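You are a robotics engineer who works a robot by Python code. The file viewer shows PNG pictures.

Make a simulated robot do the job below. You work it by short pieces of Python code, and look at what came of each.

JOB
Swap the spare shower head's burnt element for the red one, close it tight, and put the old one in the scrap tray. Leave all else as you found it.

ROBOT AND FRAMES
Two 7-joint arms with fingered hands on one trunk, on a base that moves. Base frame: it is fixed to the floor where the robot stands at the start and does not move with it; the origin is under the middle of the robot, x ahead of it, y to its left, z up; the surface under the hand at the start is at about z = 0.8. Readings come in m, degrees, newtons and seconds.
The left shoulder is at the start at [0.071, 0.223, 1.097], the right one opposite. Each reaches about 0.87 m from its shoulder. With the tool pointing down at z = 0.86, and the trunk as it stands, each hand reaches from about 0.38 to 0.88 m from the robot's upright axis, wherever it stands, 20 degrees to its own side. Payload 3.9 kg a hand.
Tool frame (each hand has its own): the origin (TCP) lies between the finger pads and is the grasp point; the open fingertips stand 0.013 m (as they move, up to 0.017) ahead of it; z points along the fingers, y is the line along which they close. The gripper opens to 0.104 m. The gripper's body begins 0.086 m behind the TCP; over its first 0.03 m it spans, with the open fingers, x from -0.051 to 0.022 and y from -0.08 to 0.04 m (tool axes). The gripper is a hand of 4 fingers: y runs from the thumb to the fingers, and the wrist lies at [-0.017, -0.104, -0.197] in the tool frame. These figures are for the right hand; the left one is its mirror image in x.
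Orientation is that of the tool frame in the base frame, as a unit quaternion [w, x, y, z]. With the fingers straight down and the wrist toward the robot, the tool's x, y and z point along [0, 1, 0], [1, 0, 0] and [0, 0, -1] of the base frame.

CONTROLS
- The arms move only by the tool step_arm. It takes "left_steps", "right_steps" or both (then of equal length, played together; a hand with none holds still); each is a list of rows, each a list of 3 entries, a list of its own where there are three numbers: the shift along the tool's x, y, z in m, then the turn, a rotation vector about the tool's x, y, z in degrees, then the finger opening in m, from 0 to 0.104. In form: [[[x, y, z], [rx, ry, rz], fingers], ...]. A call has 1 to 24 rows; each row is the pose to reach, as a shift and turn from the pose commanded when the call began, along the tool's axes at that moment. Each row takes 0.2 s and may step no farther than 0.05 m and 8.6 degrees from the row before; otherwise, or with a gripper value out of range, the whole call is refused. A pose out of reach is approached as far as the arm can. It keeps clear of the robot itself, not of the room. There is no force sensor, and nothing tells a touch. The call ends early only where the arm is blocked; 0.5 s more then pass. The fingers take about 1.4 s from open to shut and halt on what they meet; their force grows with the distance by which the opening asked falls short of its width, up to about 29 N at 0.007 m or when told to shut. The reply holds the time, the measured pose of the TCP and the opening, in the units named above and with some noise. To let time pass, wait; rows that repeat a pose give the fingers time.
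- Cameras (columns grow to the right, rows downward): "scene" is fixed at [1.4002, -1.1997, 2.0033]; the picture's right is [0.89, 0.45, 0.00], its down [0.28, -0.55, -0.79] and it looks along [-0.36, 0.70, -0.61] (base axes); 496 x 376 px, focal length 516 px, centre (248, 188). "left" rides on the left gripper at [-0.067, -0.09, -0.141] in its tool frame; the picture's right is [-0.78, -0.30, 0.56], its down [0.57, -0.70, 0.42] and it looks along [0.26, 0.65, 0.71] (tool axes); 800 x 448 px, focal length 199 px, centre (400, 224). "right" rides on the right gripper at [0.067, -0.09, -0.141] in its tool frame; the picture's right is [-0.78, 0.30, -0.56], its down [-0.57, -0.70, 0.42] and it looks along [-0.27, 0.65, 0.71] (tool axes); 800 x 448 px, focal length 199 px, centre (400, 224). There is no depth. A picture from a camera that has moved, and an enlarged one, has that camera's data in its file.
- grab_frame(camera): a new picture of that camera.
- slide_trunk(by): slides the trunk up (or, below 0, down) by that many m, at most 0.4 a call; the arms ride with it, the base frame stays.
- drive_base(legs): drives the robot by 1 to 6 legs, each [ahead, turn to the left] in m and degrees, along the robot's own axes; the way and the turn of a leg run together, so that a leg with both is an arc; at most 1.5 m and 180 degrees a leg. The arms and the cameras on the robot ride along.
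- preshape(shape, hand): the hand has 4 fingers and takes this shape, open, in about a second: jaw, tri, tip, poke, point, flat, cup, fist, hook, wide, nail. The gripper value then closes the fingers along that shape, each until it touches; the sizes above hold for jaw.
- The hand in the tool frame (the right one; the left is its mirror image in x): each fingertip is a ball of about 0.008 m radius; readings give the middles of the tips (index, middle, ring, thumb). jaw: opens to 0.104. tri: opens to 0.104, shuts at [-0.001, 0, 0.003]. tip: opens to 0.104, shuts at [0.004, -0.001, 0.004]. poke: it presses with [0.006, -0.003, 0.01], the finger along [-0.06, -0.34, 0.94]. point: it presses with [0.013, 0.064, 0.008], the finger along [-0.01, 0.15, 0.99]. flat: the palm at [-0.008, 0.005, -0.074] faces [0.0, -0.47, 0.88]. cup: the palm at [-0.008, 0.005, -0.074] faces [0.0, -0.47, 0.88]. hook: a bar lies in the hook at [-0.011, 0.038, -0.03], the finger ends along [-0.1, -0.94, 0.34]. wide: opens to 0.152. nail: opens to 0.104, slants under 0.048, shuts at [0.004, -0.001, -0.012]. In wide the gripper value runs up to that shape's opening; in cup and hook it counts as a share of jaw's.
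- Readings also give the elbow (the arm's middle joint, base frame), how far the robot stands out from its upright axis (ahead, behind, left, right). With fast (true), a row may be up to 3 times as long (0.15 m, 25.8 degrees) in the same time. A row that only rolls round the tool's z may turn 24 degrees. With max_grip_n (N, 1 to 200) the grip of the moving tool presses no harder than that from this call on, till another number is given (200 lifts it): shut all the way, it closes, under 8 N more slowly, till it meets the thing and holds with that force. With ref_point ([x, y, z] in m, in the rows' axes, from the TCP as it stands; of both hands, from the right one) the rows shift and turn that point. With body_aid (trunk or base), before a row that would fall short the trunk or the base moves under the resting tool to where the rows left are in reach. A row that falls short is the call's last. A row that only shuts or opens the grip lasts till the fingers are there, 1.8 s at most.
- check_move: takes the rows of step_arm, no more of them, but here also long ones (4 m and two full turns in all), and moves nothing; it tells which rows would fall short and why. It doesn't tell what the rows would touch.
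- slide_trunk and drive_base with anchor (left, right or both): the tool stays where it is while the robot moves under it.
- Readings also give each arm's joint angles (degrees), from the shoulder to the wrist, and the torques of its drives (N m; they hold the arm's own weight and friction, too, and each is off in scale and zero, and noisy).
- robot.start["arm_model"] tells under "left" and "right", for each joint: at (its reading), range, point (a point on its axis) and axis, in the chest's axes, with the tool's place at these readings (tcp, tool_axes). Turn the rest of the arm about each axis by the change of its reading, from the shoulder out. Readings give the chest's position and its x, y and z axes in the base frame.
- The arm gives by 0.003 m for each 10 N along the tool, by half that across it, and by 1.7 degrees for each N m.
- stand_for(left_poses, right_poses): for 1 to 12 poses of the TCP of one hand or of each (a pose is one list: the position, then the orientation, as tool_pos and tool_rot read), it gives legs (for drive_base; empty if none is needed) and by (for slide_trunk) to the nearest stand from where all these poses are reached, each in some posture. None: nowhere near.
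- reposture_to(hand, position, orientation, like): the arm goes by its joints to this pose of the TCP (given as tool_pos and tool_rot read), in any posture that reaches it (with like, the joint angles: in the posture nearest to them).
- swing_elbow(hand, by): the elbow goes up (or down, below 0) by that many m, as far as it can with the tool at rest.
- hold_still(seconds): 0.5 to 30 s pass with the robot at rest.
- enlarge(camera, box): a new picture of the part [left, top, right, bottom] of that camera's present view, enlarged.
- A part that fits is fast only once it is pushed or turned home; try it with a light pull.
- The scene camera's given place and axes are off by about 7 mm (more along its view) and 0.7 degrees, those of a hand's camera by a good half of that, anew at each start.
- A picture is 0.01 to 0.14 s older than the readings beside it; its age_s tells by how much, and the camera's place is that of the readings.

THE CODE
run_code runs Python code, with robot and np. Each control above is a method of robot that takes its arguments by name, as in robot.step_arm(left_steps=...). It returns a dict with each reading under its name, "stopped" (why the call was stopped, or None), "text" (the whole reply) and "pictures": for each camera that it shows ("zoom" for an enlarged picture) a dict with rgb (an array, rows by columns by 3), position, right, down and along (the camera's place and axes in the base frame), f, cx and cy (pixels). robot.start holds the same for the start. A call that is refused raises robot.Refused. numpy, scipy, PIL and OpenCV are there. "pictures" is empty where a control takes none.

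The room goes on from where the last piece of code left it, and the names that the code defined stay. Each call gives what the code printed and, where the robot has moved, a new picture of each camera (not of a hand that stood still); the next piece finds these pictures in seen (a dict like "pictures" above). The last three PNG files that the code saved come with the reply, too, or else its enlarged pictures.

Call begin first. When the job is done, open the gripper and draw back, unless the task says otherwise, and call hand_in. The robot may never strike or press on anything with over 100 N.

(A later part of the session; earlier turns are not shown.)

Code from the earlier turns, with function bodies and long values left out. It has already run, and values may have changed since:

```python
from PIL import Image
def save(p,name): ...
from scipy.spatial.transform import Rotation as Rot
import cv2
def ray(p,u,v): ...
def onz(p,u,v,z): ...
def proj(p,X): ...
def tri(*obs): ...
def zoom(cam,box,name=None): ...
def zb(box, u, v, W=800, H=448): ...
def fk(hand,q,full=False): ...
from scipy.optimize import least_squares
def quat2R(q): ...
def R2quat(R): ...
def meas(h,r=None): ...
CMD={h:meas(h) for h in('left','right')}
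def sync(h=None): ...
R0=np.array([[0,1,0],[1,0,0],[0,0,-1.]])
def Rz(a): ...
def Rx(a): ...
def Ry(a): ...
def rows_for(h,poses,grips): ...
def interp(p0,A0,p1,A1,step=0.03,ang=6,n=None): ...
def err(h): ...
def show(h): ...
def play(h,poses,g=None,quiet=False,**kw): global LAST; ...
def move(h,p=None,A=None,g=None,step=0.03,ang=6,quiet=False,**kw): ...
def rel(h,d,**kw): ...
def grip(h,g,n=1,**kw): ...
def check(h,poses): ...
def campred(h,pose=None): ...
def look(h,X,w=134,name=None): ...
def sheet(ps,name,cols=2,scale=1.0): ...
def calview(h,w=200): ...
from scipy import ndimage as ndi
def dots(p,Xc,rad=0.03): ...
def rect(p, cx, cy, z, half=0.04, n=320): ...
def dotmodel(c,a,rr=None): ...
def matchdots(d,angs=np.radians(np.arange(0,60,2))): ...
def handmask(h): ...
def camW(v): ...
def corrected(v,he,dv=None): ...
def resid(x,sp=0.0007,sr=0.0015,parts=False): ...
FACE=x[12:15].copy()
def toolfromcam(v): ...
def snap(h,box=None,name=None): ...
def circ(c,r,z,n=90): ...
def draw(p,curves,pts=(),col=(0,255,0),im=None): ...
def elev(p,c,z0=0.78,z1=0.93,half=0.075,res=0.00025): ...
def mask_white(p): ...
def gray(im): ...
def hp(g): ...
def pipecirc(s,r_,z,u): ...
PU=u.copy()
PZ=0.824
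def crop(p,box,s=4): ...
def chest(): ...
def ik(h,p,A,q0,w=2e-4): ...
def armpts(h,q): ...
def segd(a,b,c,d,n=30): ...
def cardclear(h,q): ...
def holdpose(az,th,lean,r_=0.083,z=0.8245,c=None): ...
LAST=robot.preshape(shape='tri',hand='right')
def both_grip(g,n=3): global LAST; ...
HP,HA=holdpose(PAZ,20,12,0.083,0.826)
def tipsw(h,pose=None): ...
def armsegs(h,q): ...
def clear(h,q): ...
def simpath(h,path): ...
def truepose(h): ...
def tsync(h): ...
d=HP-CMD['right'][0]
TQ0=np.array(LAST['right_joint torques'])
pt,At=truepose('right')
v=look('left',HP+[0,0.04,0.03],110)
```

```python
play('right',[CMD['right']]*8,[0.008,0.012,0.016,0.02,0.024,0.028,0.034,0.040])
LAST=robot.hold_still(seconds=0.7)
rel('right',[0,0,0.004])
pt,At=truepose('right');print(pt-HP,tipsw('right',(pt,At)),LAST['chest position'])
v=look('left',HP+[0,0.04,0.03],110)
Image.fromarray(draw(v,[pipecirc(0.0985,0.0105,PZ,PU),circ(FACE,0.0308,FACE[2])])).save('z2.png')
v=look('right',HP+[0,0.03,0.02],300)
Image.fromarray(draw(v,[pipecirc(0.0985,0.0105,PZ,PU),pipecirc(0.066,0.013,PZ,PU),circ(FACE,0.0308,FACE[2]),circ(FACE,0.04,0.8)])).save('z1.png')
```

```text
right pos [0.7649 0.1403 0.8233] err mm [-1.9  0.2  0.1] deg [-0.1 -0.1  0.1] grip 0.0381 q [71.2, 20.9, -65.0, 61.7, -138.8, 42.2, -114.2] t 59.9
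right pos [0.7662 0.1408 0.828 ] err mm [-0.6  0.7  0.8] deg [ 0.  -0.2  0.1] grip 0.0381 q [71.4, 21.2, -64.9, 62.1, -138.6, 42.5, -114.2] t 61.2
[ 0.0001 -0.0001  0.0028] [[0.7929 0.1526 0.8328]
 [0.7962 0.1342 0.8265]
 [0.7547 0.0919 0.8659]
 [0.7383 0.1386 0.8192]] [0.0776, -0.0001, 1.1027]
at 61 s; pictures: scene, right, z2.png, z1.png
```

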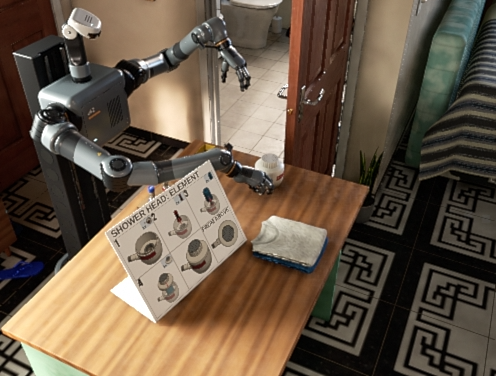

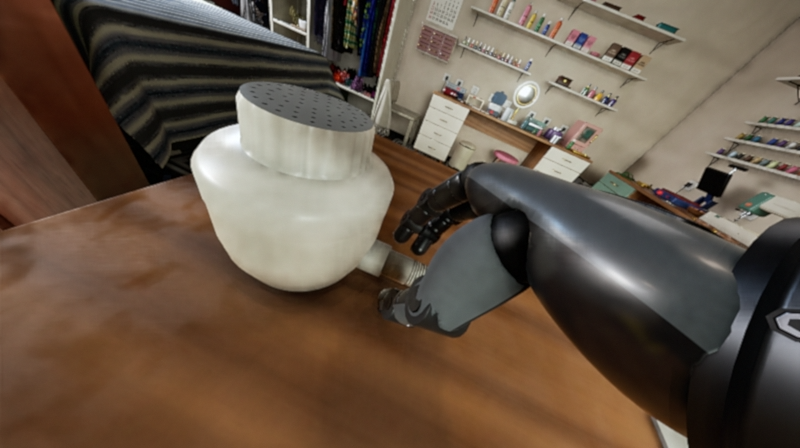

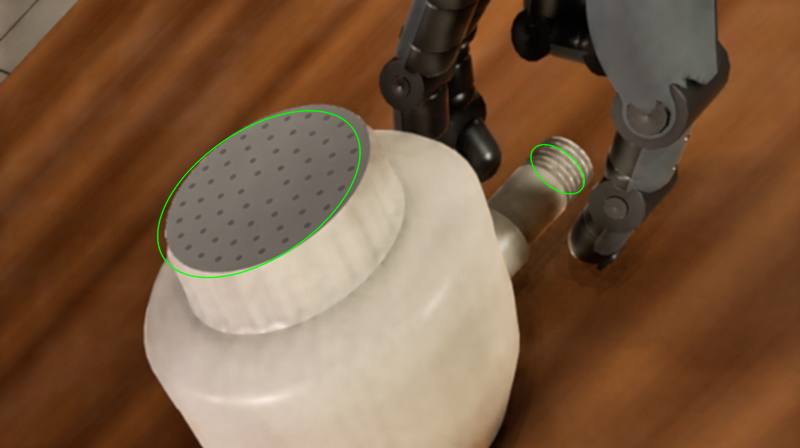

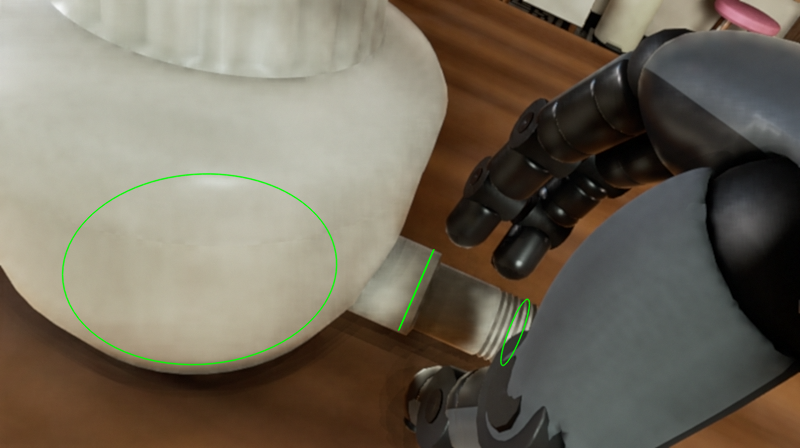

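```python
def facefit(vs,c0,free_z=True):
    obs=[]
    for v in vs:
        d=dots(v,np.array(c0),0.04)
        if len(d)<12: print('few dots',len(d));continue
        idx,uv,a,cc,s=matchdots(d,np.radians(np.arange(0,60,3)))
        obs.append((v,idx,uv,a))
    a0=obs[0][3]
    def f(x):
        out=[]
        for v,idx,uv,a in obs:
            k=np.round((a-a0)/np.radians(60))*np.radians(60)
            M=np.c_[dotmodel(x[:2],x[3]+k),np.full(60,x[2] if free_z else c0[2])];out.append((proj(v,M[idx])-uv).ravel())
        return np.concatenate(out)
    s=least_squares(f,np.r_[c0,a0],x_scale=0.001)
    print('face',s.x[:3],'ang',(np.degrees(s.x[3])%60).round(1),'n',[len(o[1]) for o in obs],'rms',s.fun.std().round(2))
    return s.x[:3],np.degrees(s.x[3])%60
rel('right',[-0.0005,-0.001,-0.001])
grip('right',0.0,2)
print(LAST['right_fingertips'],truepose('right')[0])
tsync('left')
tgt=(np.array([0.715,0.245,1.00]),Rz(-25)@R0)
path=interp(*CMD['left'],*tgt,0.025,5)
w=simpath('left',path)
if min(w.values())>0.04:
    play('left',path)
    vl=look('left',FACE,160,'z1.png');vr=look('right',FACE,260,'z2.png')
    facefit([vl],FACE,False);facefit([vl],FACE);facefit([vr],FACE)
```

```text
right pos [0.7649 0.1382 0.8248] err mm [-1.4 -0.9 -1.4] deg [-0.1 -0.1  0.1] grip 0.0381 q [71.3, 21.4, -64.9, 62.3, -138.6, 42.5, -114.2] t 61.7
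right pos [0.7658 0.1394 0.8256] err mm [-0.5  0.3 -0.6] deg [0.  0.  0.1] grip 0.0138 q [71.2, 21.3, -64.9, 62.3, -138.7, 42.4, -114.1] t 63.2
[[0.0074, 0.0146, 0.0048], [-0.0115, 0.0128, 0.0022], [-0.0304, -0.0075, -0.0571], [-0.0003, -0.0181, 0.0033]] [0.7666 0.1401 0.8255]
left min clearance {'card': 0.278, 'door': 0.1, 'elems': 0.373} ik err 0.000 end q [ 50.  67. -30. 105.  74. -75.  17.]
left pos [0.7153 0.2448 0.9995] err mm [ 0.3 -0.2 -0.5] deg [0.3 0.3 0.1] grip 0.088 q [52.5, 68.8, -33.1, 104.7, 75.6, -73.1, 17.8] t 66.2
face [0.7564 0.2202 0.9147] ang 35.4 n [60] rms 0.1
face [0.7564 0.2202 0.9148] ang 35.4 n [60] rms 0.1
face [0.7571 0.2218 0.9148] ang 35.4 n [62] rms 0.7
at 66 s; pictures: scene, right, left, z1.png, z2.png
```

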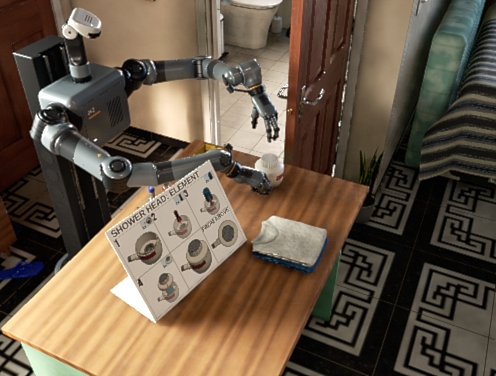

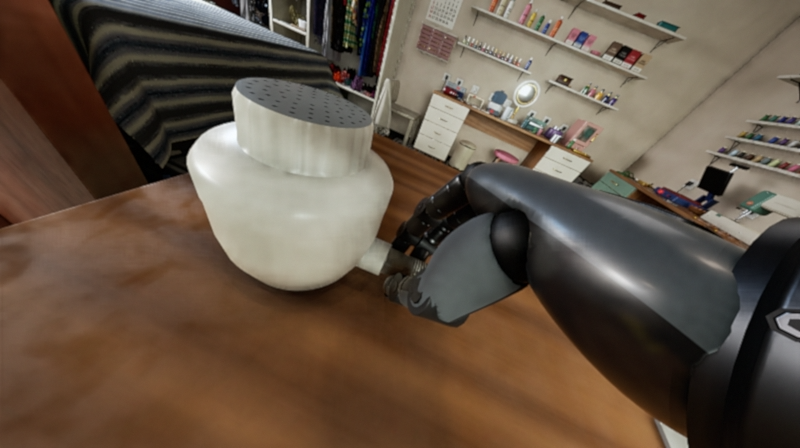

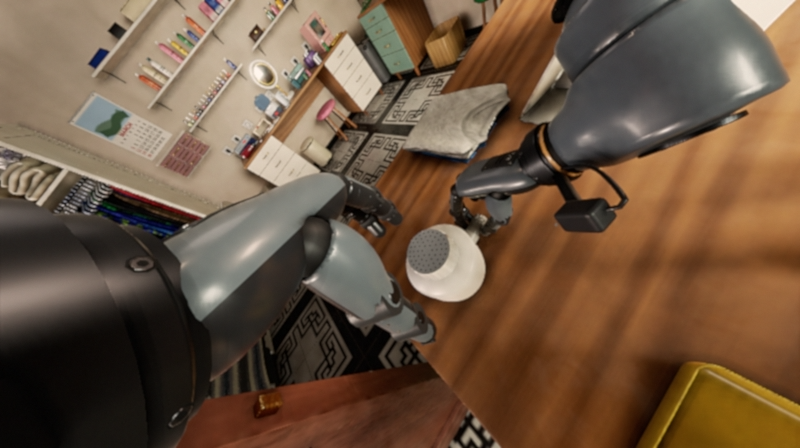

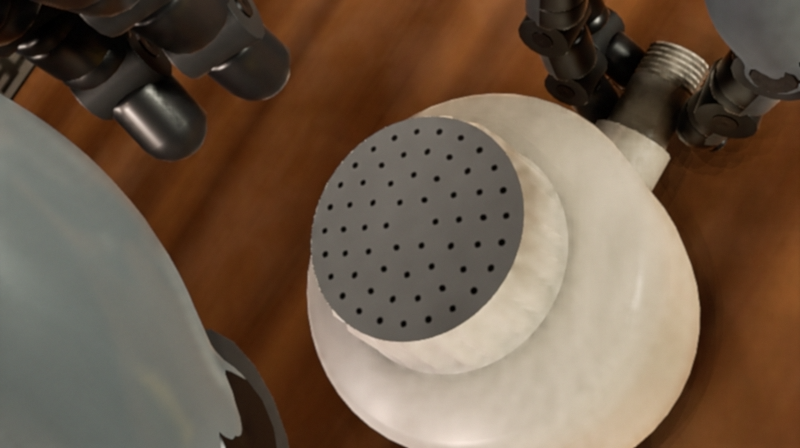

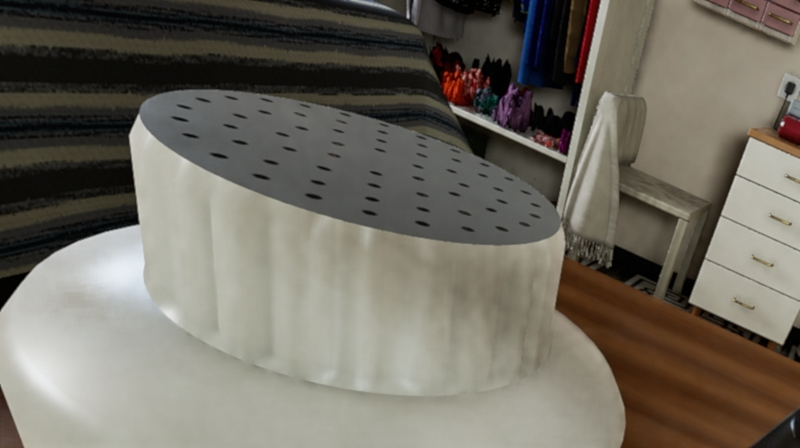

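```python
C0=np.array([0.7566,0.2207,0.9148])
def kp(yaw,z,c=None):
    c=C0 if c is None else c
    return np.array([c[0],c[1],z]),Rz(yaw)@R0
tsync('left')
path=interp(*CMD['left'],*kp(-55,0.97),0.02,5);path+=interp(*path[-1],*kp(-55,0.935),0.012,5)
w=simpath('left',path)
w2=simpath('left',path+[kp(y,0.907) for y in (-55,-65,-75)])
w3=simpath('left',path+[kp(y,0.907) for y in range(-55,21,10)])
print(check('left',path+[kp(y,0.907) for y in (-55,-30,0,15)]))
if min(w.values())>0.03:
    play('left',path);print(clear('left',LAST['left_joint angles']),LAST['left_elbow'])
    tsync('left');print(CMD['left'][0])
    vl=look('left',C0,200,'z1.png');facefit([vl],C0)
    look('scene',C0+[-0.03,0,0.08],130,'z2.png');
```

```text
left min clearance {'card': 0.261, 'door': 0.061, 'elems': 0.363} ik err 0.000 end q [ 57.  55. -35.  82.  88. -73. -24.]
left min clearance {'card': 0.261, 'door': 0.046, 'elems': 0.349} ik err 0.000 end q [ 60.  48. -35.  68.  96. -82. -51.]
left min clearance {'card': 0.244, 'door': 0.061, 'elems': 0.315} ik err 0.000 end q [ 50.  51. -43.  99.  39. -83.  62.]
every row is in reach
left fingertips at the last pose, as now bent (base frame): [[0.81, 0.222, 0.905], [0.805, 0.244, 0.904], [0.742, 0.247, 0.962], [0.707, 0.206, 0.905]]
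left pos [0.7577 0.2212 0.9358] err mm [1.1 0.5 0.8] deg [-0.6 -0.3  0.2] grip 0.088 q [57.0, 55.6, -36.1, 82.6, 89.4, -72.4, -24.4] t 68.8
{'card': 0.261, 'door': 0.061, 'elems': 0.363} [0.3791, 0.4109, 1.0563]
[0.7573 0.2202 0.9361]
face [0.7572 0.2198 0.915 ] ang 35.2 n [30] rms 0.32
at 69 s; pictures: scene, left, z1.png, z2.png
```

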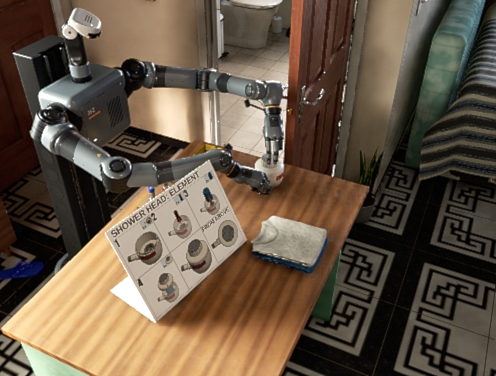

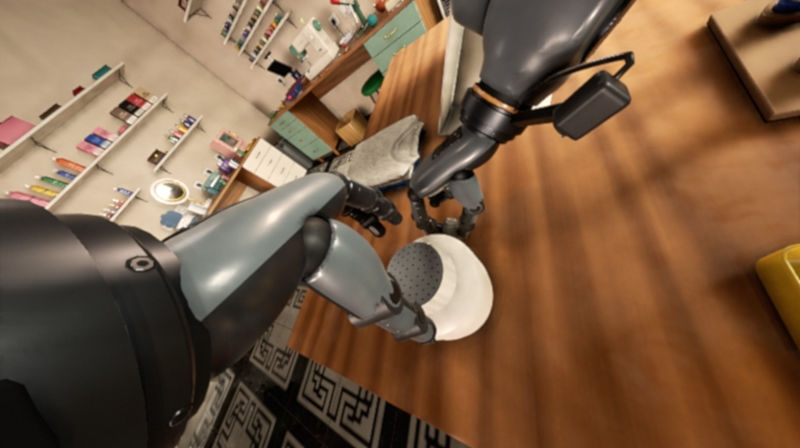

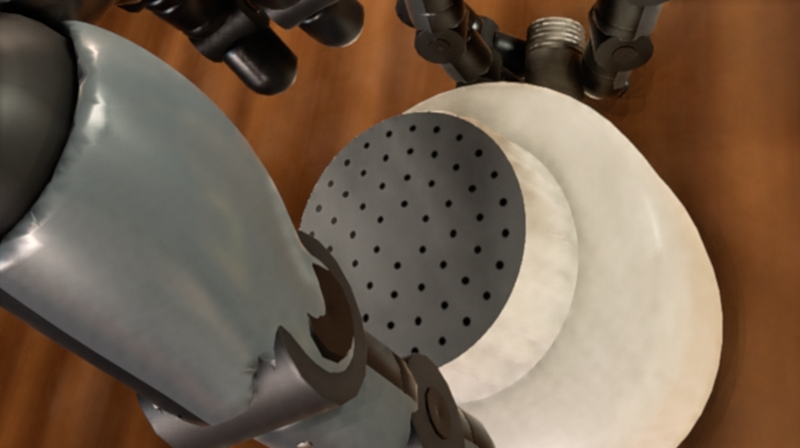

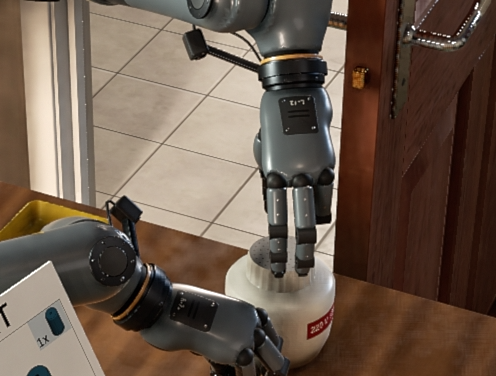

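```python
def jac(h,q):
    pts,P,A=armpts(h,q);J=np.zeros((6,7))
    for i in range(7):
        dq=np.array(q,float);dq[i]+=0.1;_,P2,A2=armpts(h,dq)
        J[:3,i]=(P2-P)/np.radians(0.1);J[3:,i]=Rot.from_matrix(A2@A.T).as_rotvec()/np.radians(0.1)
    return J
def tq(h): return np.array(LAST[h+'_joint torques'])
def wrench(h,t0):
    # force and moment that the hand exerts, at the TCP, base axes
    J=jac(h,LAST[h+'_joint angles']);w=1/np.array([0.6,0.5,0.5,0.4,0.12,0.08,0.05])
    return np.linalg.lstsq(J.T*w[:,None],(tq(h)-t0)*w,rcond=None)[0]
def yawof(h):
    A=meas(h)[1];return np.degrees(np.arctan2(A[1,1],A[0,1]))
move('left',*kp(-55,0.907),step=0.008)
tsync('left');print(CMD['left'][0]-C0)
TL0=tq('left');TR0=tq('right')
grip('left',0.0,2,max_grip_n=200)
print(LAST['left_fingertips'],wrench('left',TL0).round(2),wrench('right',TR0).round(2))
ZK=CMD['left'][0][2];PK=CMD['left'][0].copy();AK=CMD['left'][1].copy()
for a in (4,8,12):
    move('left',PK,Rz(a)@AK,ang=2,quiet=True)
    print(a,'yaw %.1f'%yawof('left'),tq('left')[4:],wrench('left',TL0).round(2),wrench('right',TR0).round(2),LAST['left_grip_width'],LAST['right_grip_width'])
vr=look('right',C0+[0,-0.02,-0.04],330,'z1.png');facefit([look('right',C0,240)],C0)
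look('scene',C0+[0,-0.02,-0.02],70,'z2.png');
```

```text
left pos [0.7572 0.219  0.9079] err mm [ 0.6 -1.7  0.9] deg [ 0.5 -0.2 -0.4] grip 0.088 q [55.2, 54.5, -37.3, 82.2, 87.7, -70.6, -25.8] t 70.1
[ 0.0015 -0.0006 -0.0073]
left pos [0.7569 0.2189 0.9081] err mm [-1.2 -1.2  0.6] deg [-0. -0.  0.] grip 0.0593 q [55.2, 54.5, -37.3, 82.3, 87.7, -70.6, -25.7] t 72.2
[[-0.0097, 0.0364, 0.0036], [0.0105, 0.0359, 0.0043], [0.0302, -0.0063, -0.0577], [0.0002, -0.0395, 0.0032]] [-2.61  0.57  0.08 -0.   -0.52  0.22] [-3.07 -3.14  0.27  0.39 -0.63 -0.14]
4 yaw -51.6 [-1.13  0.67  0.15] [-4.38  3.29 -1.14 -0.24 -1.18  0.73] [-0.7  -0.91 -1.08 -0.1   0.32  0.18] 0.0546 0.012
8 yaw -48.4 [-1.44  0.85  0.29] [ 2.29  3.44 -1.37 -0.13 -0.16  0.52] [-5.51 -4.57 -0.19  0.18 -0.02  0.09] 0.053 0.0121
12 yaw -44.1 [-1.57  0.92  0.3 ] [-4.22  4.17 -2.16 -0.32 -1.66  1.12] [-4.03 -3.21 -1.26  0.05  0.05  0.01] 0.0528 0.0121
face [0.7551 0.222  0.9158] ang 43.9 n [33] rms 1.5
at 75 s; pictures: scene, left, z1.png, z2.png
```

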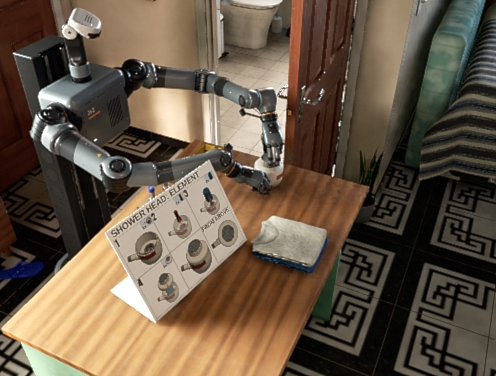

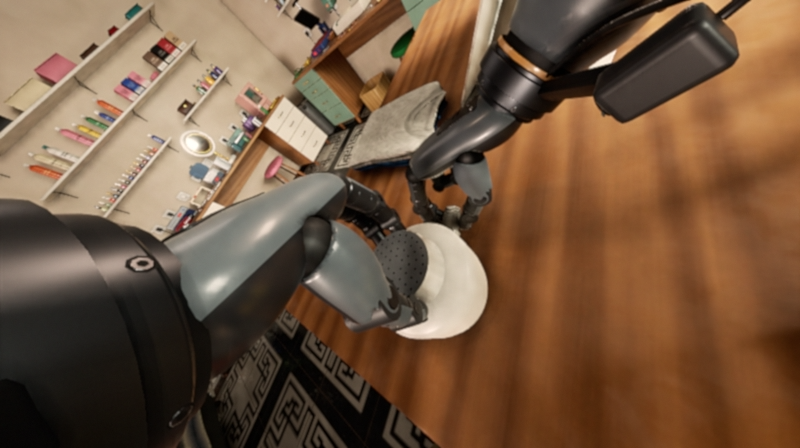

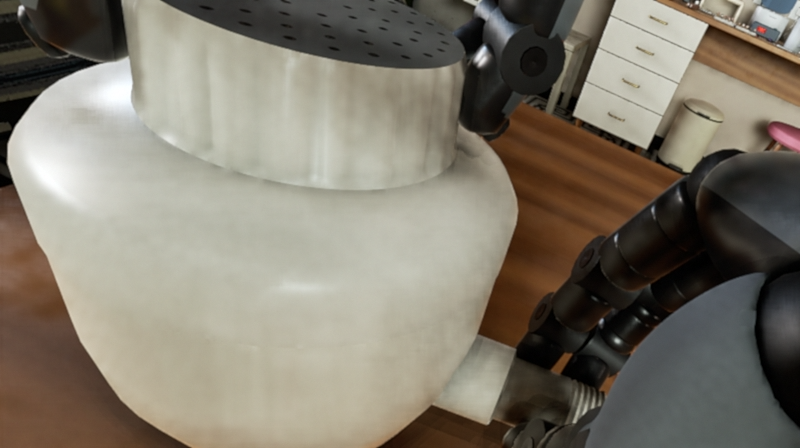

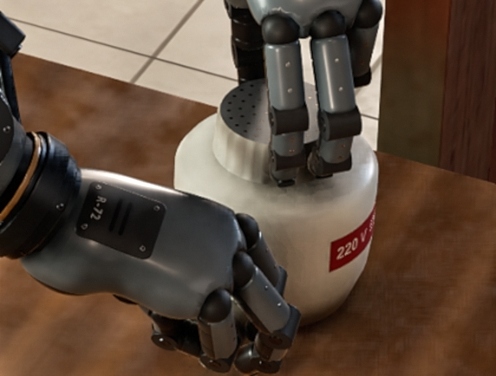

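```python
print(LAST['left_fingertips'],LAST['right_fingertips'])
print(tipsw('left')-C0)
vr=snap('right',[160,30,500,330]);vl=snap('left',[330,170,530,350])
cur=[pipecirc(0.0985,0.0105,PZ,PU)+np.r_[C0[:2]-FACE[:2],0],pipecirc(0.066,0.013,PZ,PU)+np.r_[C0[:2]-FACE[:2],0],circ(C0,0.0308,C0[2]),circ(C0,0.04,0.8)]
Image.fromarray(draw(vr,cur)).save('z1.png');Image.fromarray(draw(vl,cur)).save('z2.png')
sheet([rect(look('right',C0,240),*C0,n=480),rect(look('left',C0,160),*C0,n=480)],'z3.png')
```

```text
[[-0.0103, 0.0347, 0.0047], [0.0105, 0.0359, 0.0043], [0.0292, -0.0034, -0.0639], [0.0005, -0.0389, 0.0026]] [[0.0074, 0.0146, 0.0048], [-0.0113, 0.0145, 0.0035], [-0.0297, -0.0042, -0.0644], [-0.0016, -0.0163, 0.0021]]
[[ 0.0174 -0.0319 -0.0116]
 [ 0.0327 -0.0178 -0.0111]
 [ 0.0174  0.0228  0.0572]
 [-0.028   0.027  -0.0094]]
at 75 s; pictures: z1.png, z2.png, z3.png
```

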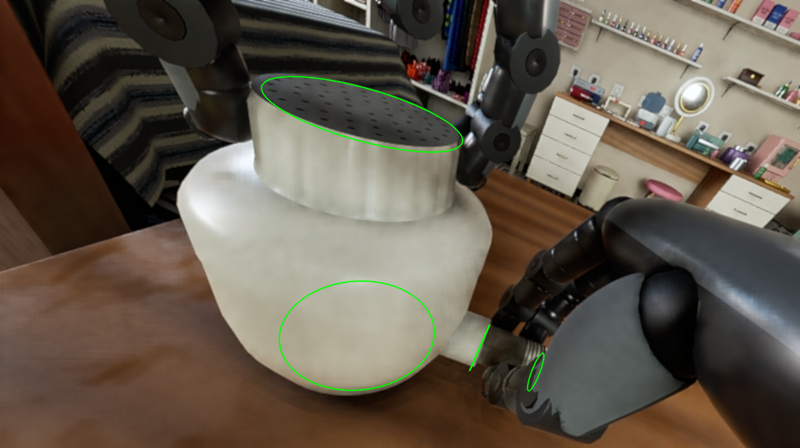

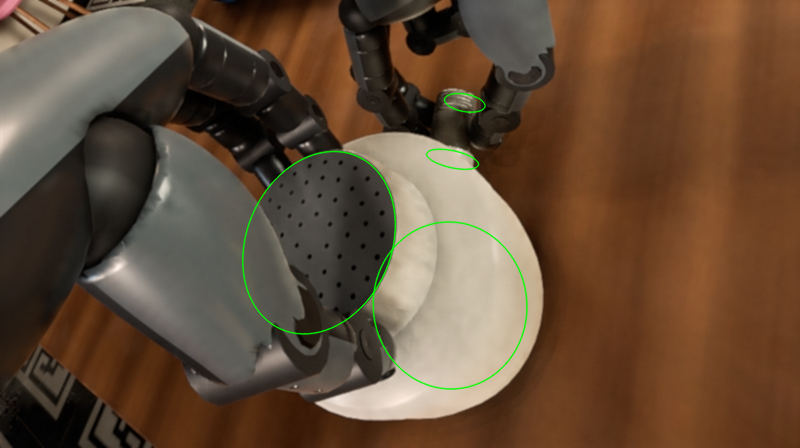

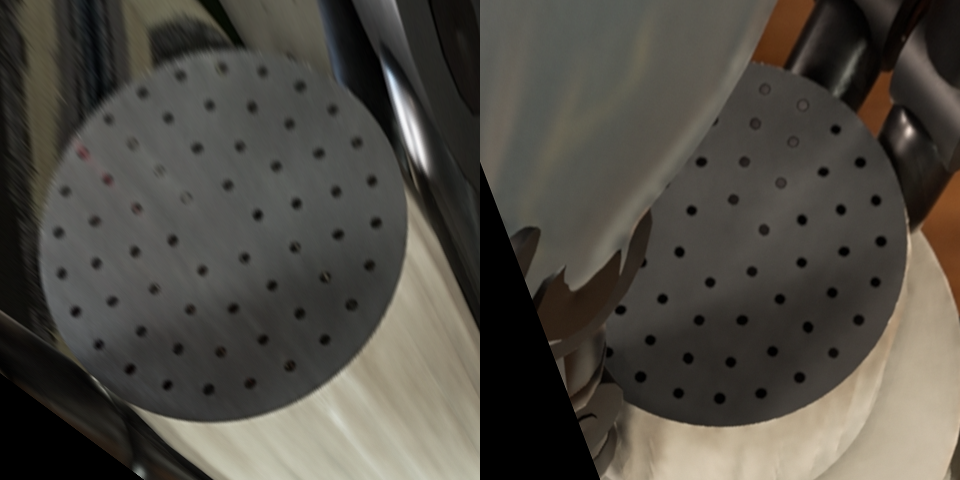

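```python
print('base',TL0)
for a in (20,28,36,44,50):
    ok=move('left',PK+[0,0,a*0.00001],Rz(a)@AK,ang=3,quiet=True)
    print(a,'yaw %.1f'%yawof('left'),tq('left')[4:],tq('right')[4:],err('left')[0].round(1),err('left')[1].round(1),LAST['left_grip_width'],LAST['right_grip_width'])
    if not ok: break
vr=snap('right',[160,30,500,330]);Image.fromarray(draw(vr,cur)).save('z1.png')
sheet([rect(look('right',C0,240),*C0,n=480),rect(look('left',C0,160),*C0,n=480)],'z2.png')
look('scene',C0+[-0.05,-0.02,0.06],130,'z3.png');
```

```text
base [18.77  8.05  9.54  3.09 -0.43  0.65  0.06]
20 yaw -35.7 [-1.31  0.65  0.15] [ 0.37 -0.08 -0.1 ] [-1.5  0.6  0.1] [-0.5  0.1 -0.4] 0.0536 0.0121
28 yaw -27.5 [-1.16  0.96  0.12] [ 0.24 -0.55 -0.04] [-1.   0.3 -1. ] [-0.   0.1 -0.1] 0.0536 0.0121
36 yaw -19.4 [-0.91  0.56  0.  ] [ 0.22 -0.71  0.01] [-1.2 -0.  -1.1] [-0.2  0.1 -0. ] 0.0537 0.012
44 yaw -11.2 [-1.05  0.26  0.07] [ 0.16 -0.61  0.  ] [-2.   0.7 -1.3] [-0.3  0.   0.2] 0.0528 0.012
50 yaw -5.1 [-1.27  0.29 -0.01] [ 0.14 -0.44 -0.01] [-1.9  0.5 -0.4] [-0.3 -0.1  0.3] 0.0528 0.012
at 80 s; pictures: scene, left, z1.png, z2.png, z3.png
```

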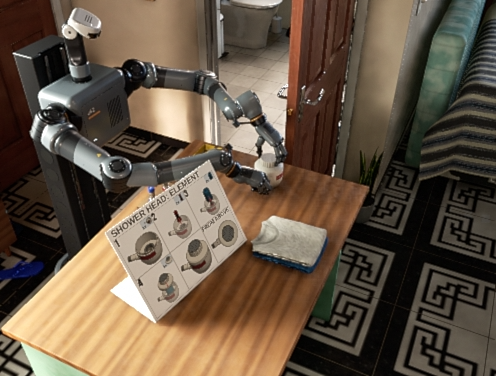

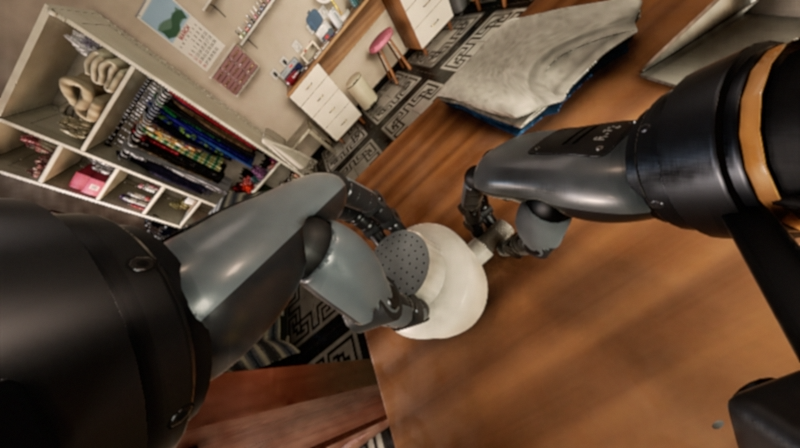

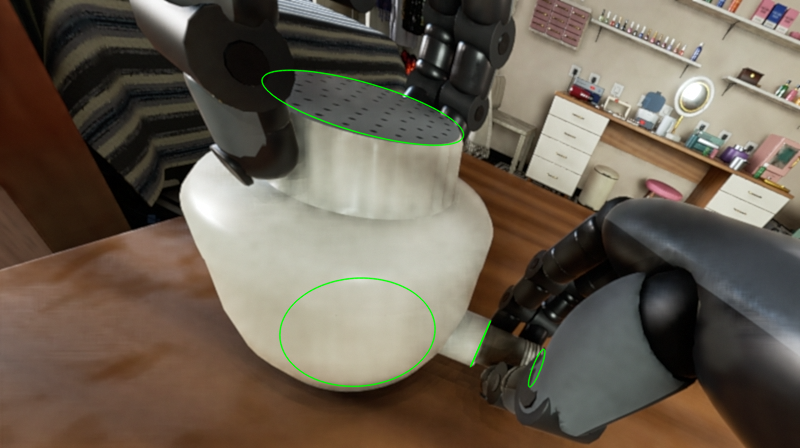

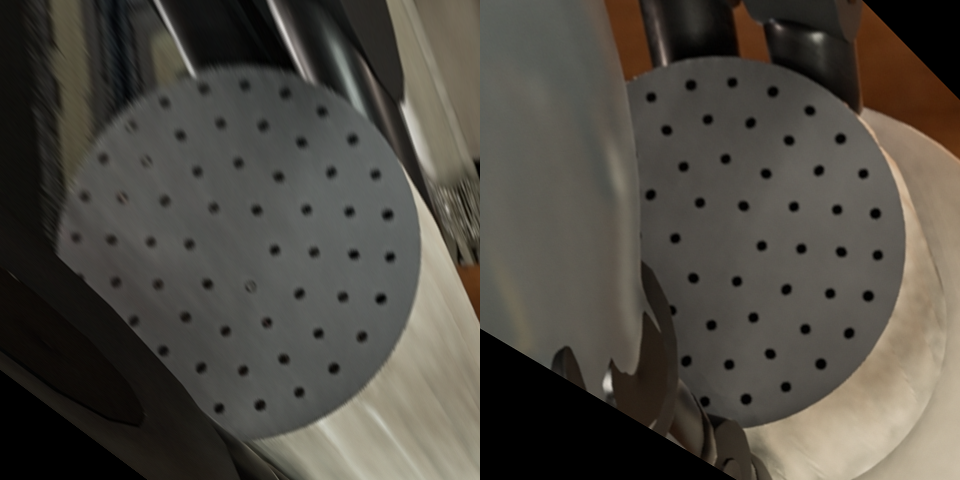

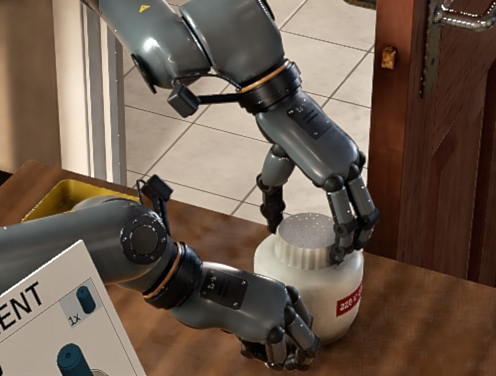

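```python
def dots(p,Xc,rad=0.03):
    g=cv2.cvtColor(np.asarray(p['rgb']).astype(np.uint8),cv2.COLOR_RGB2GRAY).astype(float)
    k=int(np.clip(p['f']*0.004/np.linalg.norm(Xc-p['position']),11,35))//2*2+1
    bg=cv2.medianBlur(g.astype(np.uint8),k).astype(float)
    d=ndi.gaussian_filter((bg-g)/(bg+5),k/14)
    rgb=cv2.medianBlur(np.asarray(p['rgb']).astype(np.uint8),k).astype(float)
    sat=(rgb.max(2)-rgb.min(2))/(rgb.max(2)+1)
    mx=(d==ndi.maximum_filter(d,k//2*1+2))&(d>0.16)&(sat<0.2)&(bg>35)&(bg<160)
    out=[];hw=max(3,k//4)
    for v,u in zip(*np.nonzero(mx)):
        if not(hw<u<g.shape[1]-hw-1 and hw<v<g.shape[0]-hw-1): continue
        w=np.clip(d[v-hw:v+hw+1,u-hw:u+hw+1]-0.4*d[v,u],0,None);yy,xx=np.mgrid[-hw:hw+1,-hw:hw+1]
        uu=u+(w*xx).sum()/w.sum()+0.5;vv=v+(w*yy).sum()/w.sum()+0.5
        X=onz(p,uu,vv,Xc[2])
        if np.linalg.norm(X[:2]-Xc[:2])<rad: out.append((uu,vv,X[0],X[1]))
    return np.array(out)
def facefit(vs,c0,free_z=True,rad=0.031):
    obs=[]
    for v in vs:
        d=dots(v,np.array(c0),rad)
        if len(d)<12: print('few dots',len(d));continue
        idx,uv,a,cc,s=matchdots(d,np.radians(np.arange(0,60,3)))
        obs.append((v,idx,uv,a))
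    a0=obs[0][3]
    def f(x):
        out=[]
        for v,idx,uv,a in obs:
            k=np.round((a-a0)/np.radians(60))*np.radians(60)
            M=np.c_[dotmodel(x[:2],x[3]+k),np.full(60,x[2] if free_z else c0[2])];out.append((proj(v,M[idx])-uv).ravel())
        return np.concatenate(out)
    s=least_squares(f,np.r_[c0,a0],x_scale=0.001,loss='soft_l1',f_scale=0.5)
    print('face',s.x[:3],'ang',(np.degrees(s.x[3])%60).round(1),'n',[len(o[1]) for o in obs],'med',np.median(abs(s.fun)).round(2))
    return s.x[:3],np.degrees(s.x[3])%60
TURNED=50.
CC=C0.copy()
def arc(h,c,y0,y1,z0,z1,da=5):
    n=max(1,int(np.ceil(abs(y1-y0)/da)))
    return [kp(y0+(y1-y0)*k/n,z0+(z1-z0)*k/n,c) for k in range(1,n+1)]
def release_back(ynow,y0,dz=0.0):
    grip('left',0.084,3,quiet=True)
    tsync('left');z=CC[2]-0.0075
    play('left',arc('left',CC,ynow,y0,z+0.002,z,8),quiet=True)
def stroke(y0,y1,dz):
    global TURNED,CC
    grip('left',0.0,2,quiet=True)
    p0,A0=CMD['left'];n=int(np.ceil(abs(y1-y0)/5))
    ok=play('left',[(p0+[0,0,dz*k/n],Rz((y1-y0)*k/n)@A0) for k in range(1,n+1)],quiet=True);TURNED+=y1-y0
    print('turned',TURNED,'yaw %.1f'%yawof('left'),tq('left')[4:],tq('right')[4:],'pos',meas('left')[0],LAST['left_grip_width'],LAST['right_grip_width'])
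    c,a=facefit([look('left',CC,150)],CC)
    if np.linalg.norm(c-CC)<0.005: CC=c
    print('   expected ang',(35.4+TURNED)%60)
    return ok
facefit([look('left',CC,150)],CC)
GAP=[snap('right',[170,60,430,300])]
release_back(-5,-55);stroke(-55,0,0.0005);GAP.append(snap('right',[170,60,430,300]))
release_back(0,-55);stroke(-55,0,0.0005);GAP.append(snap('right',[170,60,430,300]))
sheet(GAP,'z1.png')
```

```text
face [0.7556 0.2205 0.9157] ang 25.1 n [43] med 0.17
turned 105.0 yaw -0.2 [-1.34  0.42  0.1 ] [ 0.24 -0.58 -0.07] pos [0.7567 0.221  0.9052] 0.0534 0.0112
face [0.757  0.2202 0.9146] ang 19.2 n [44] med 0.12
   expected ang 20.400000000000006
turned 160.0 yaw 0.2 [-1.14  1.14  0.25] [ 0.65 -1.21  0.09] pos [0.7578 0.2212 0.9072] 0.0523 0.0111
face [0.756  0.2188 0.9162] ang 14.5 n [45] med 0.13
   expected ang 15.400000000000006
at 97 s; pictures: scene, left, z1.png
```

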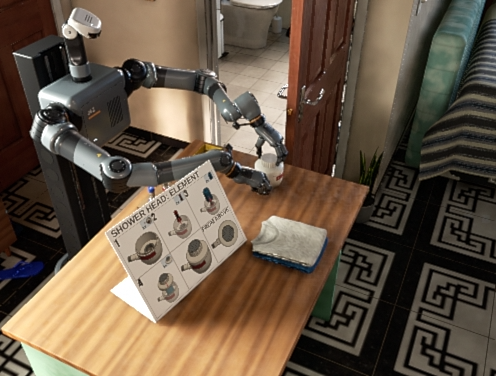

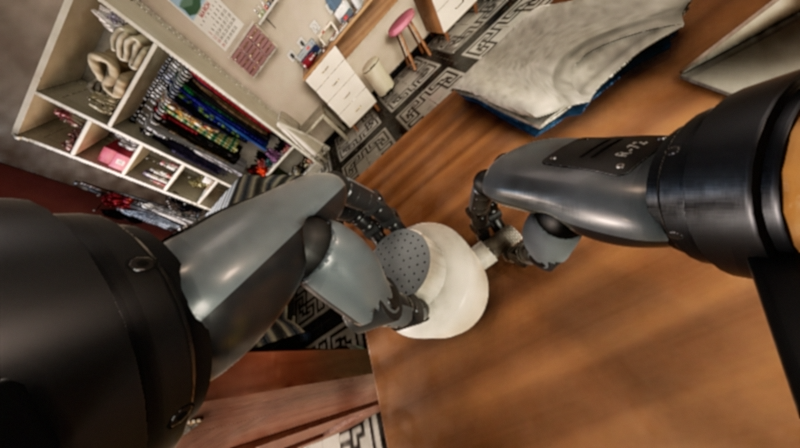

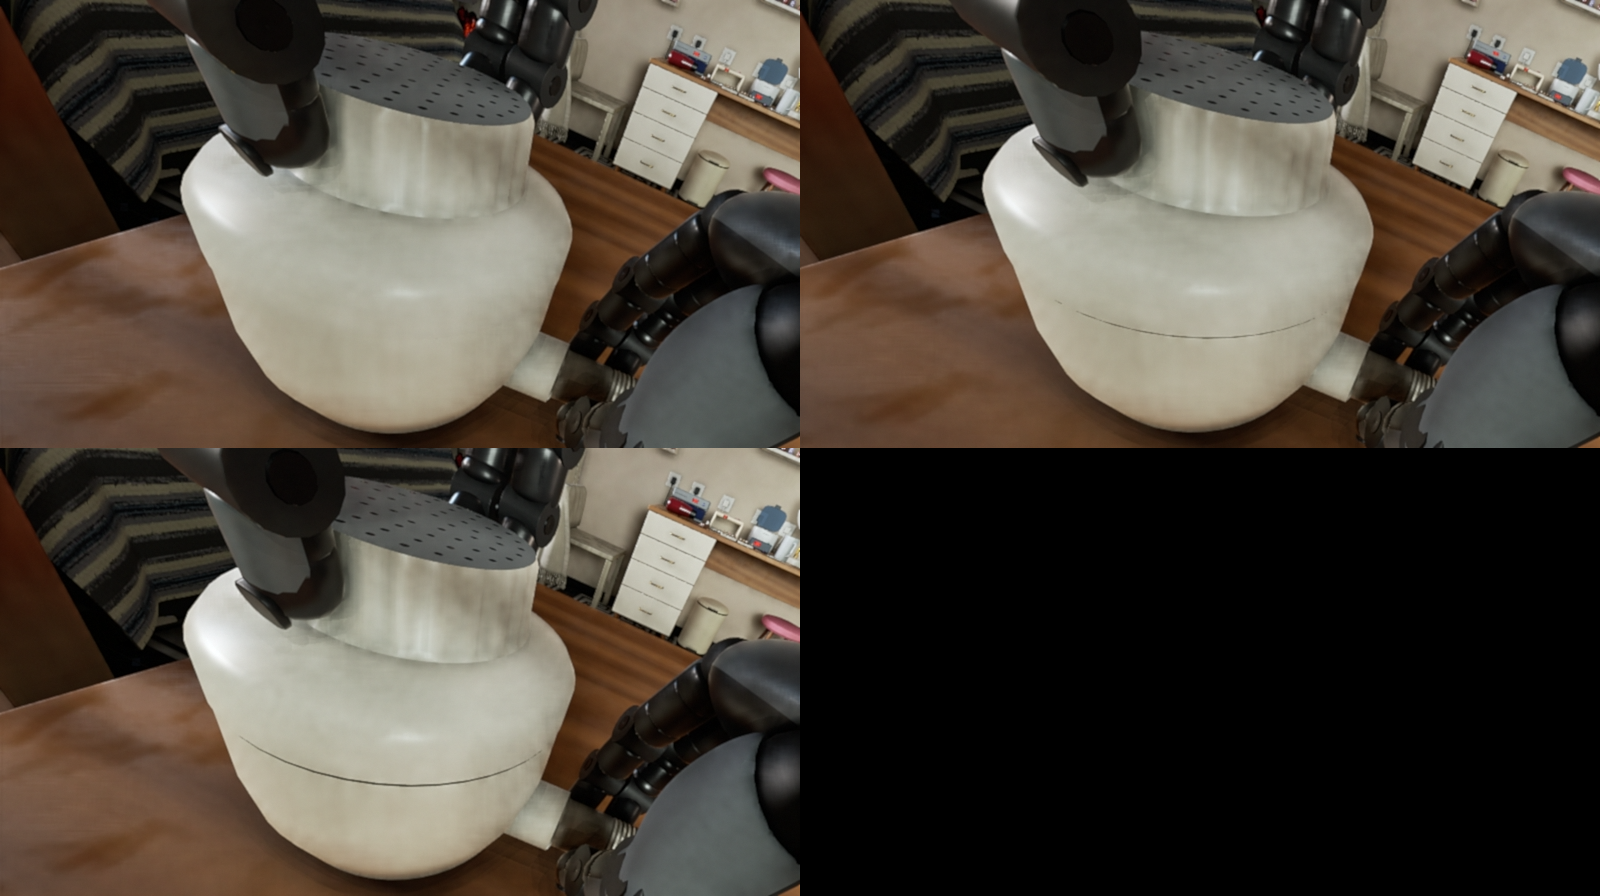

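```python
G2=[]
for i in range(4):
    release_back(0,-55)
    ok=stroke(-55,0,0.0005);G2.append(snap('right',[170,60,430,300]))
    if not ok: break
sheet(G2,'z1.png');GAP+=G2
```

```text
turned 215.0 yaw 0.0 [-1.34 -0.15 -0.01] [ 0.01 -0.11 -0.21] pos [0.7557 0.2188 0.91  ] 0.0514 0.0112
face [0.7565 0.2211 0.9171] ang 9.2 n [41] med 0.19
   expected ang 10.400000000000006
turned 270.0 yaw 0.2 [-1.34  0.52  0.04] [ 0.33 -0.71 -0.06] pos [0.7576 0.2214 0.9094] 0.0521 0.0112
face [0.7565 0.2202 0.9159] ang 5.2 n [45] med 0.13
   expected ang 5.399999999999977
turned 325.0 yaw -0.1 [-1.33  0.4   0.08] [ 0.23 -0.62 -0.06] pos [0.7549 0.219  0.909 ] 0.0516 0.0113
face [0.7543 0.2197 0.9177] ang 59.5 n [43] med 0.14
   expected ang 0.39999999999997726
turned 380.0 yaw 0.2 [-1.25  0.74  0.18] [ 0.43 -0.94  0.04] pos [0.7558 0.22   0.9109] 0.0523 0.0112
face [0.7555 0.2195 0.9181] ang 55.4 n [46] med 0.2
   expected ang 55.39999999999998
at 130 s; pictures: scene, left, z1.png
```

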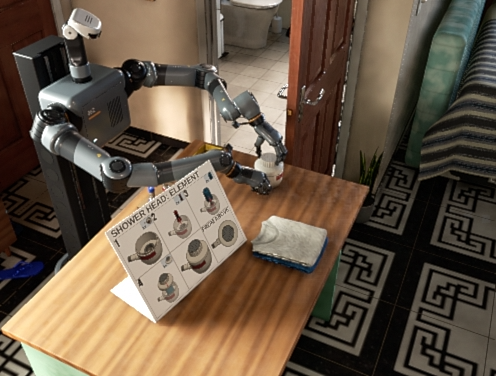

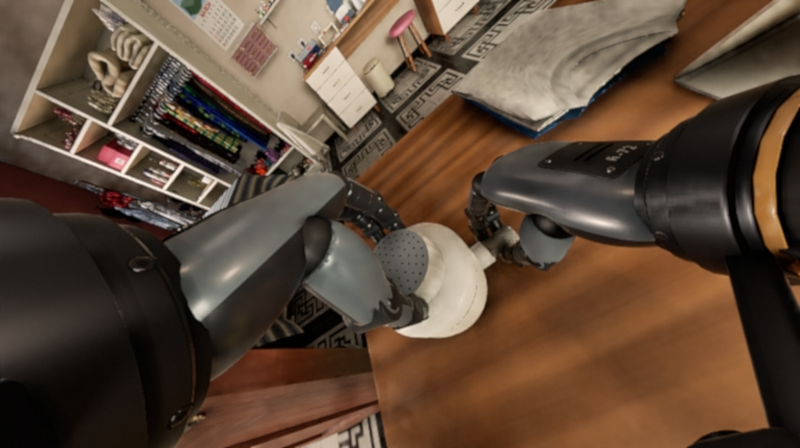

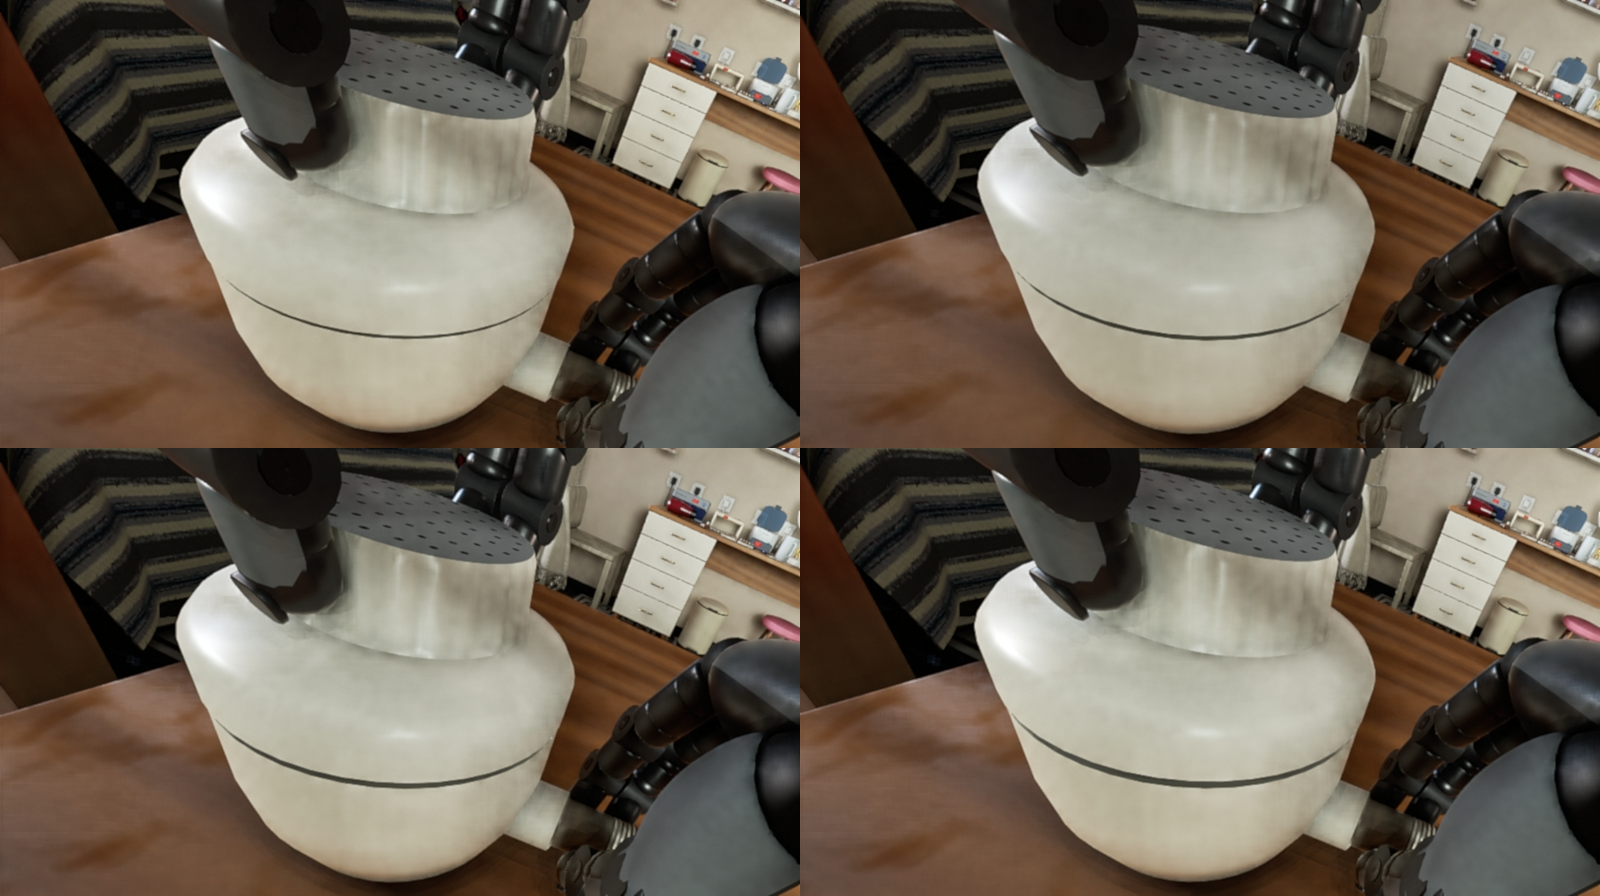

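```python
def gapw(v):
    # seam width along the near side of the body, in mm
    g=gray(np.asarray(v['rgb']).astype(np.uint8))[250:400,395:415].mean(1)
    i=np.argmin(ndi.gaussian_filter1d(g,1.5)-ndi.median_filter(g,61));hi=np.median(g[max(0,i-30):i+30]);lo=g[i]
    return i+250,round(float(np.clip((hi-g[max(0,i-20):i+20])/(hi-70),0,1).sum()),1)
print([gapw(v) for v in GAP])
rel('left',[0,0,0.004],step=0.002)
v=snap('right',[170,60,430,300]);print(gapw(v),tq('left'))
sheet([GAP[-1],v],'z1.png')
```

```text
[(np.int64(250), 0.3), (np.int64(337), 1.3), (np.int64(337), 1.9), (np.int64(337), 3.1), (np.int64(338), 4.4), (np.int64(338), 5.6), (np.int64(336), 6.8)]
left pos [0.7548 0.2198 0.9117] err mm [ 0.5  0.1 -3. ] deg [ 0.  -0.2  0. ] grip 0.0521 q [55.4, 61.3, -50.4, 101.1, 51.9, -70.0, 51.5] t 131.3
(np.int64(336), 6.9) [19.89  8.31 12.93  2.7  -1.73  0.82  0.18]
at 131 s; pictures: scene, z1.png
```

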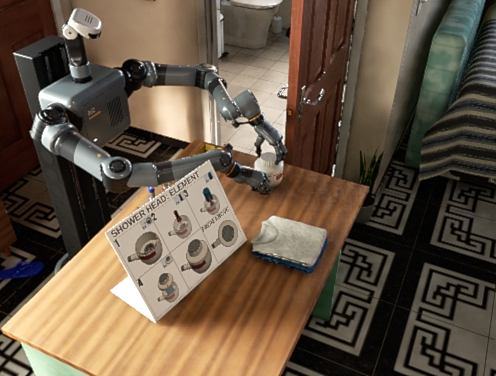

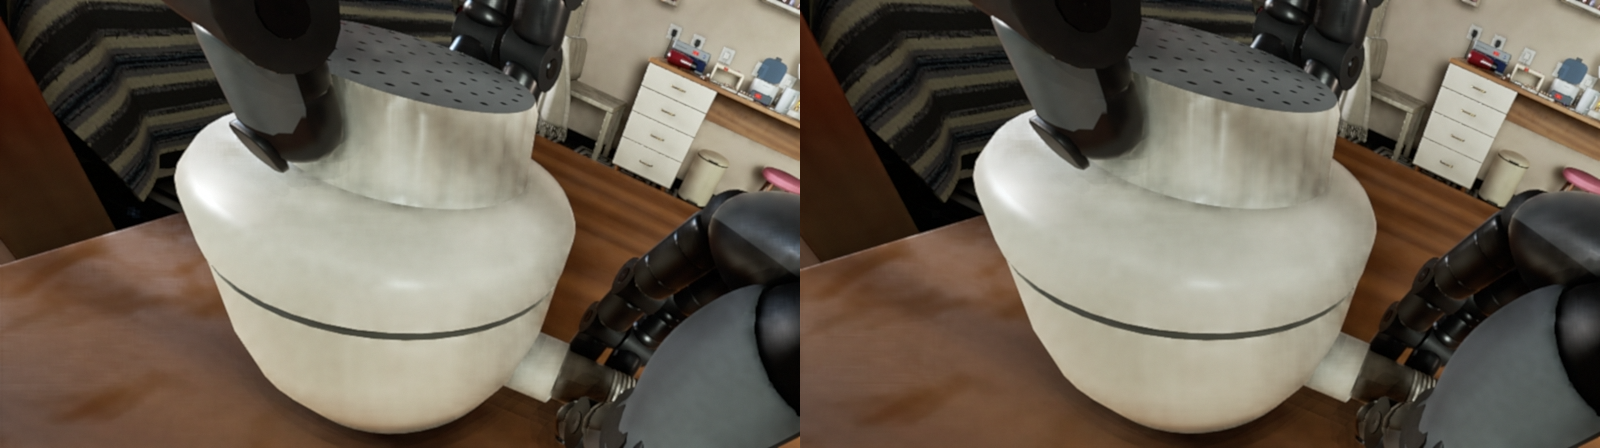

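```python
rel('left',[0,0,-0.003],quiet=True)
G2=[]
for i in range(4):
    release_back(0,-55)
    ok=stroke(-55,0,0.003);v=snap('right',[170,60,430,300]);G2.append(v);g=gapw(v);print('   gap',g)
    prev=gapw(GAP[-1]);GAP.append(v)
    if not ok or g[1]-prev[1]>2.2 or g[1]-prev[1]<0.5: break
    rel('left',[0,0,-0.002],quiet=True)
sheet(G2,'z1.png')
```

```text
turned 435.0 yaw -0.2 [-2.04  0.63  0.15] [ 0.21 -0.35 -0.1 ] pos [0.755  0.2193 0.9119] 0.0518 0.0111
face [0.7548 0.2192 0.9186] ang 48.2 n [43] med 0.18
   expected ang 50.39999999999998
   gap (np.int64(338), 8.3)
turned 490.0 yaw 0.2 [-1.89  0.48  0.03] [ 0.15 -0.18 -0.09] pos [0.7548 0.22   0.912 ] 0.0512 0.0111
face [0.7541 0.2209 0.9198] ang 42.8 n [43] med 0.21
   expected ang 45.39999999999998
   gap (np.int64(338), 9.2)
turned 545.0 yaw 0.2 [-2.36  0.65  0.02] [ 0.03 -0.01 -0.16] pos [0.7528 0.2204 0.9125] 0.0524 0.0111
face [0.7543 0.2213 0.9202] ang 37.9 n [43] med 0.25
   expected ang 40.39999999999998
   gap (np.int64(338), 9.6)
at 157 s; pictures: scene, z1.png
```

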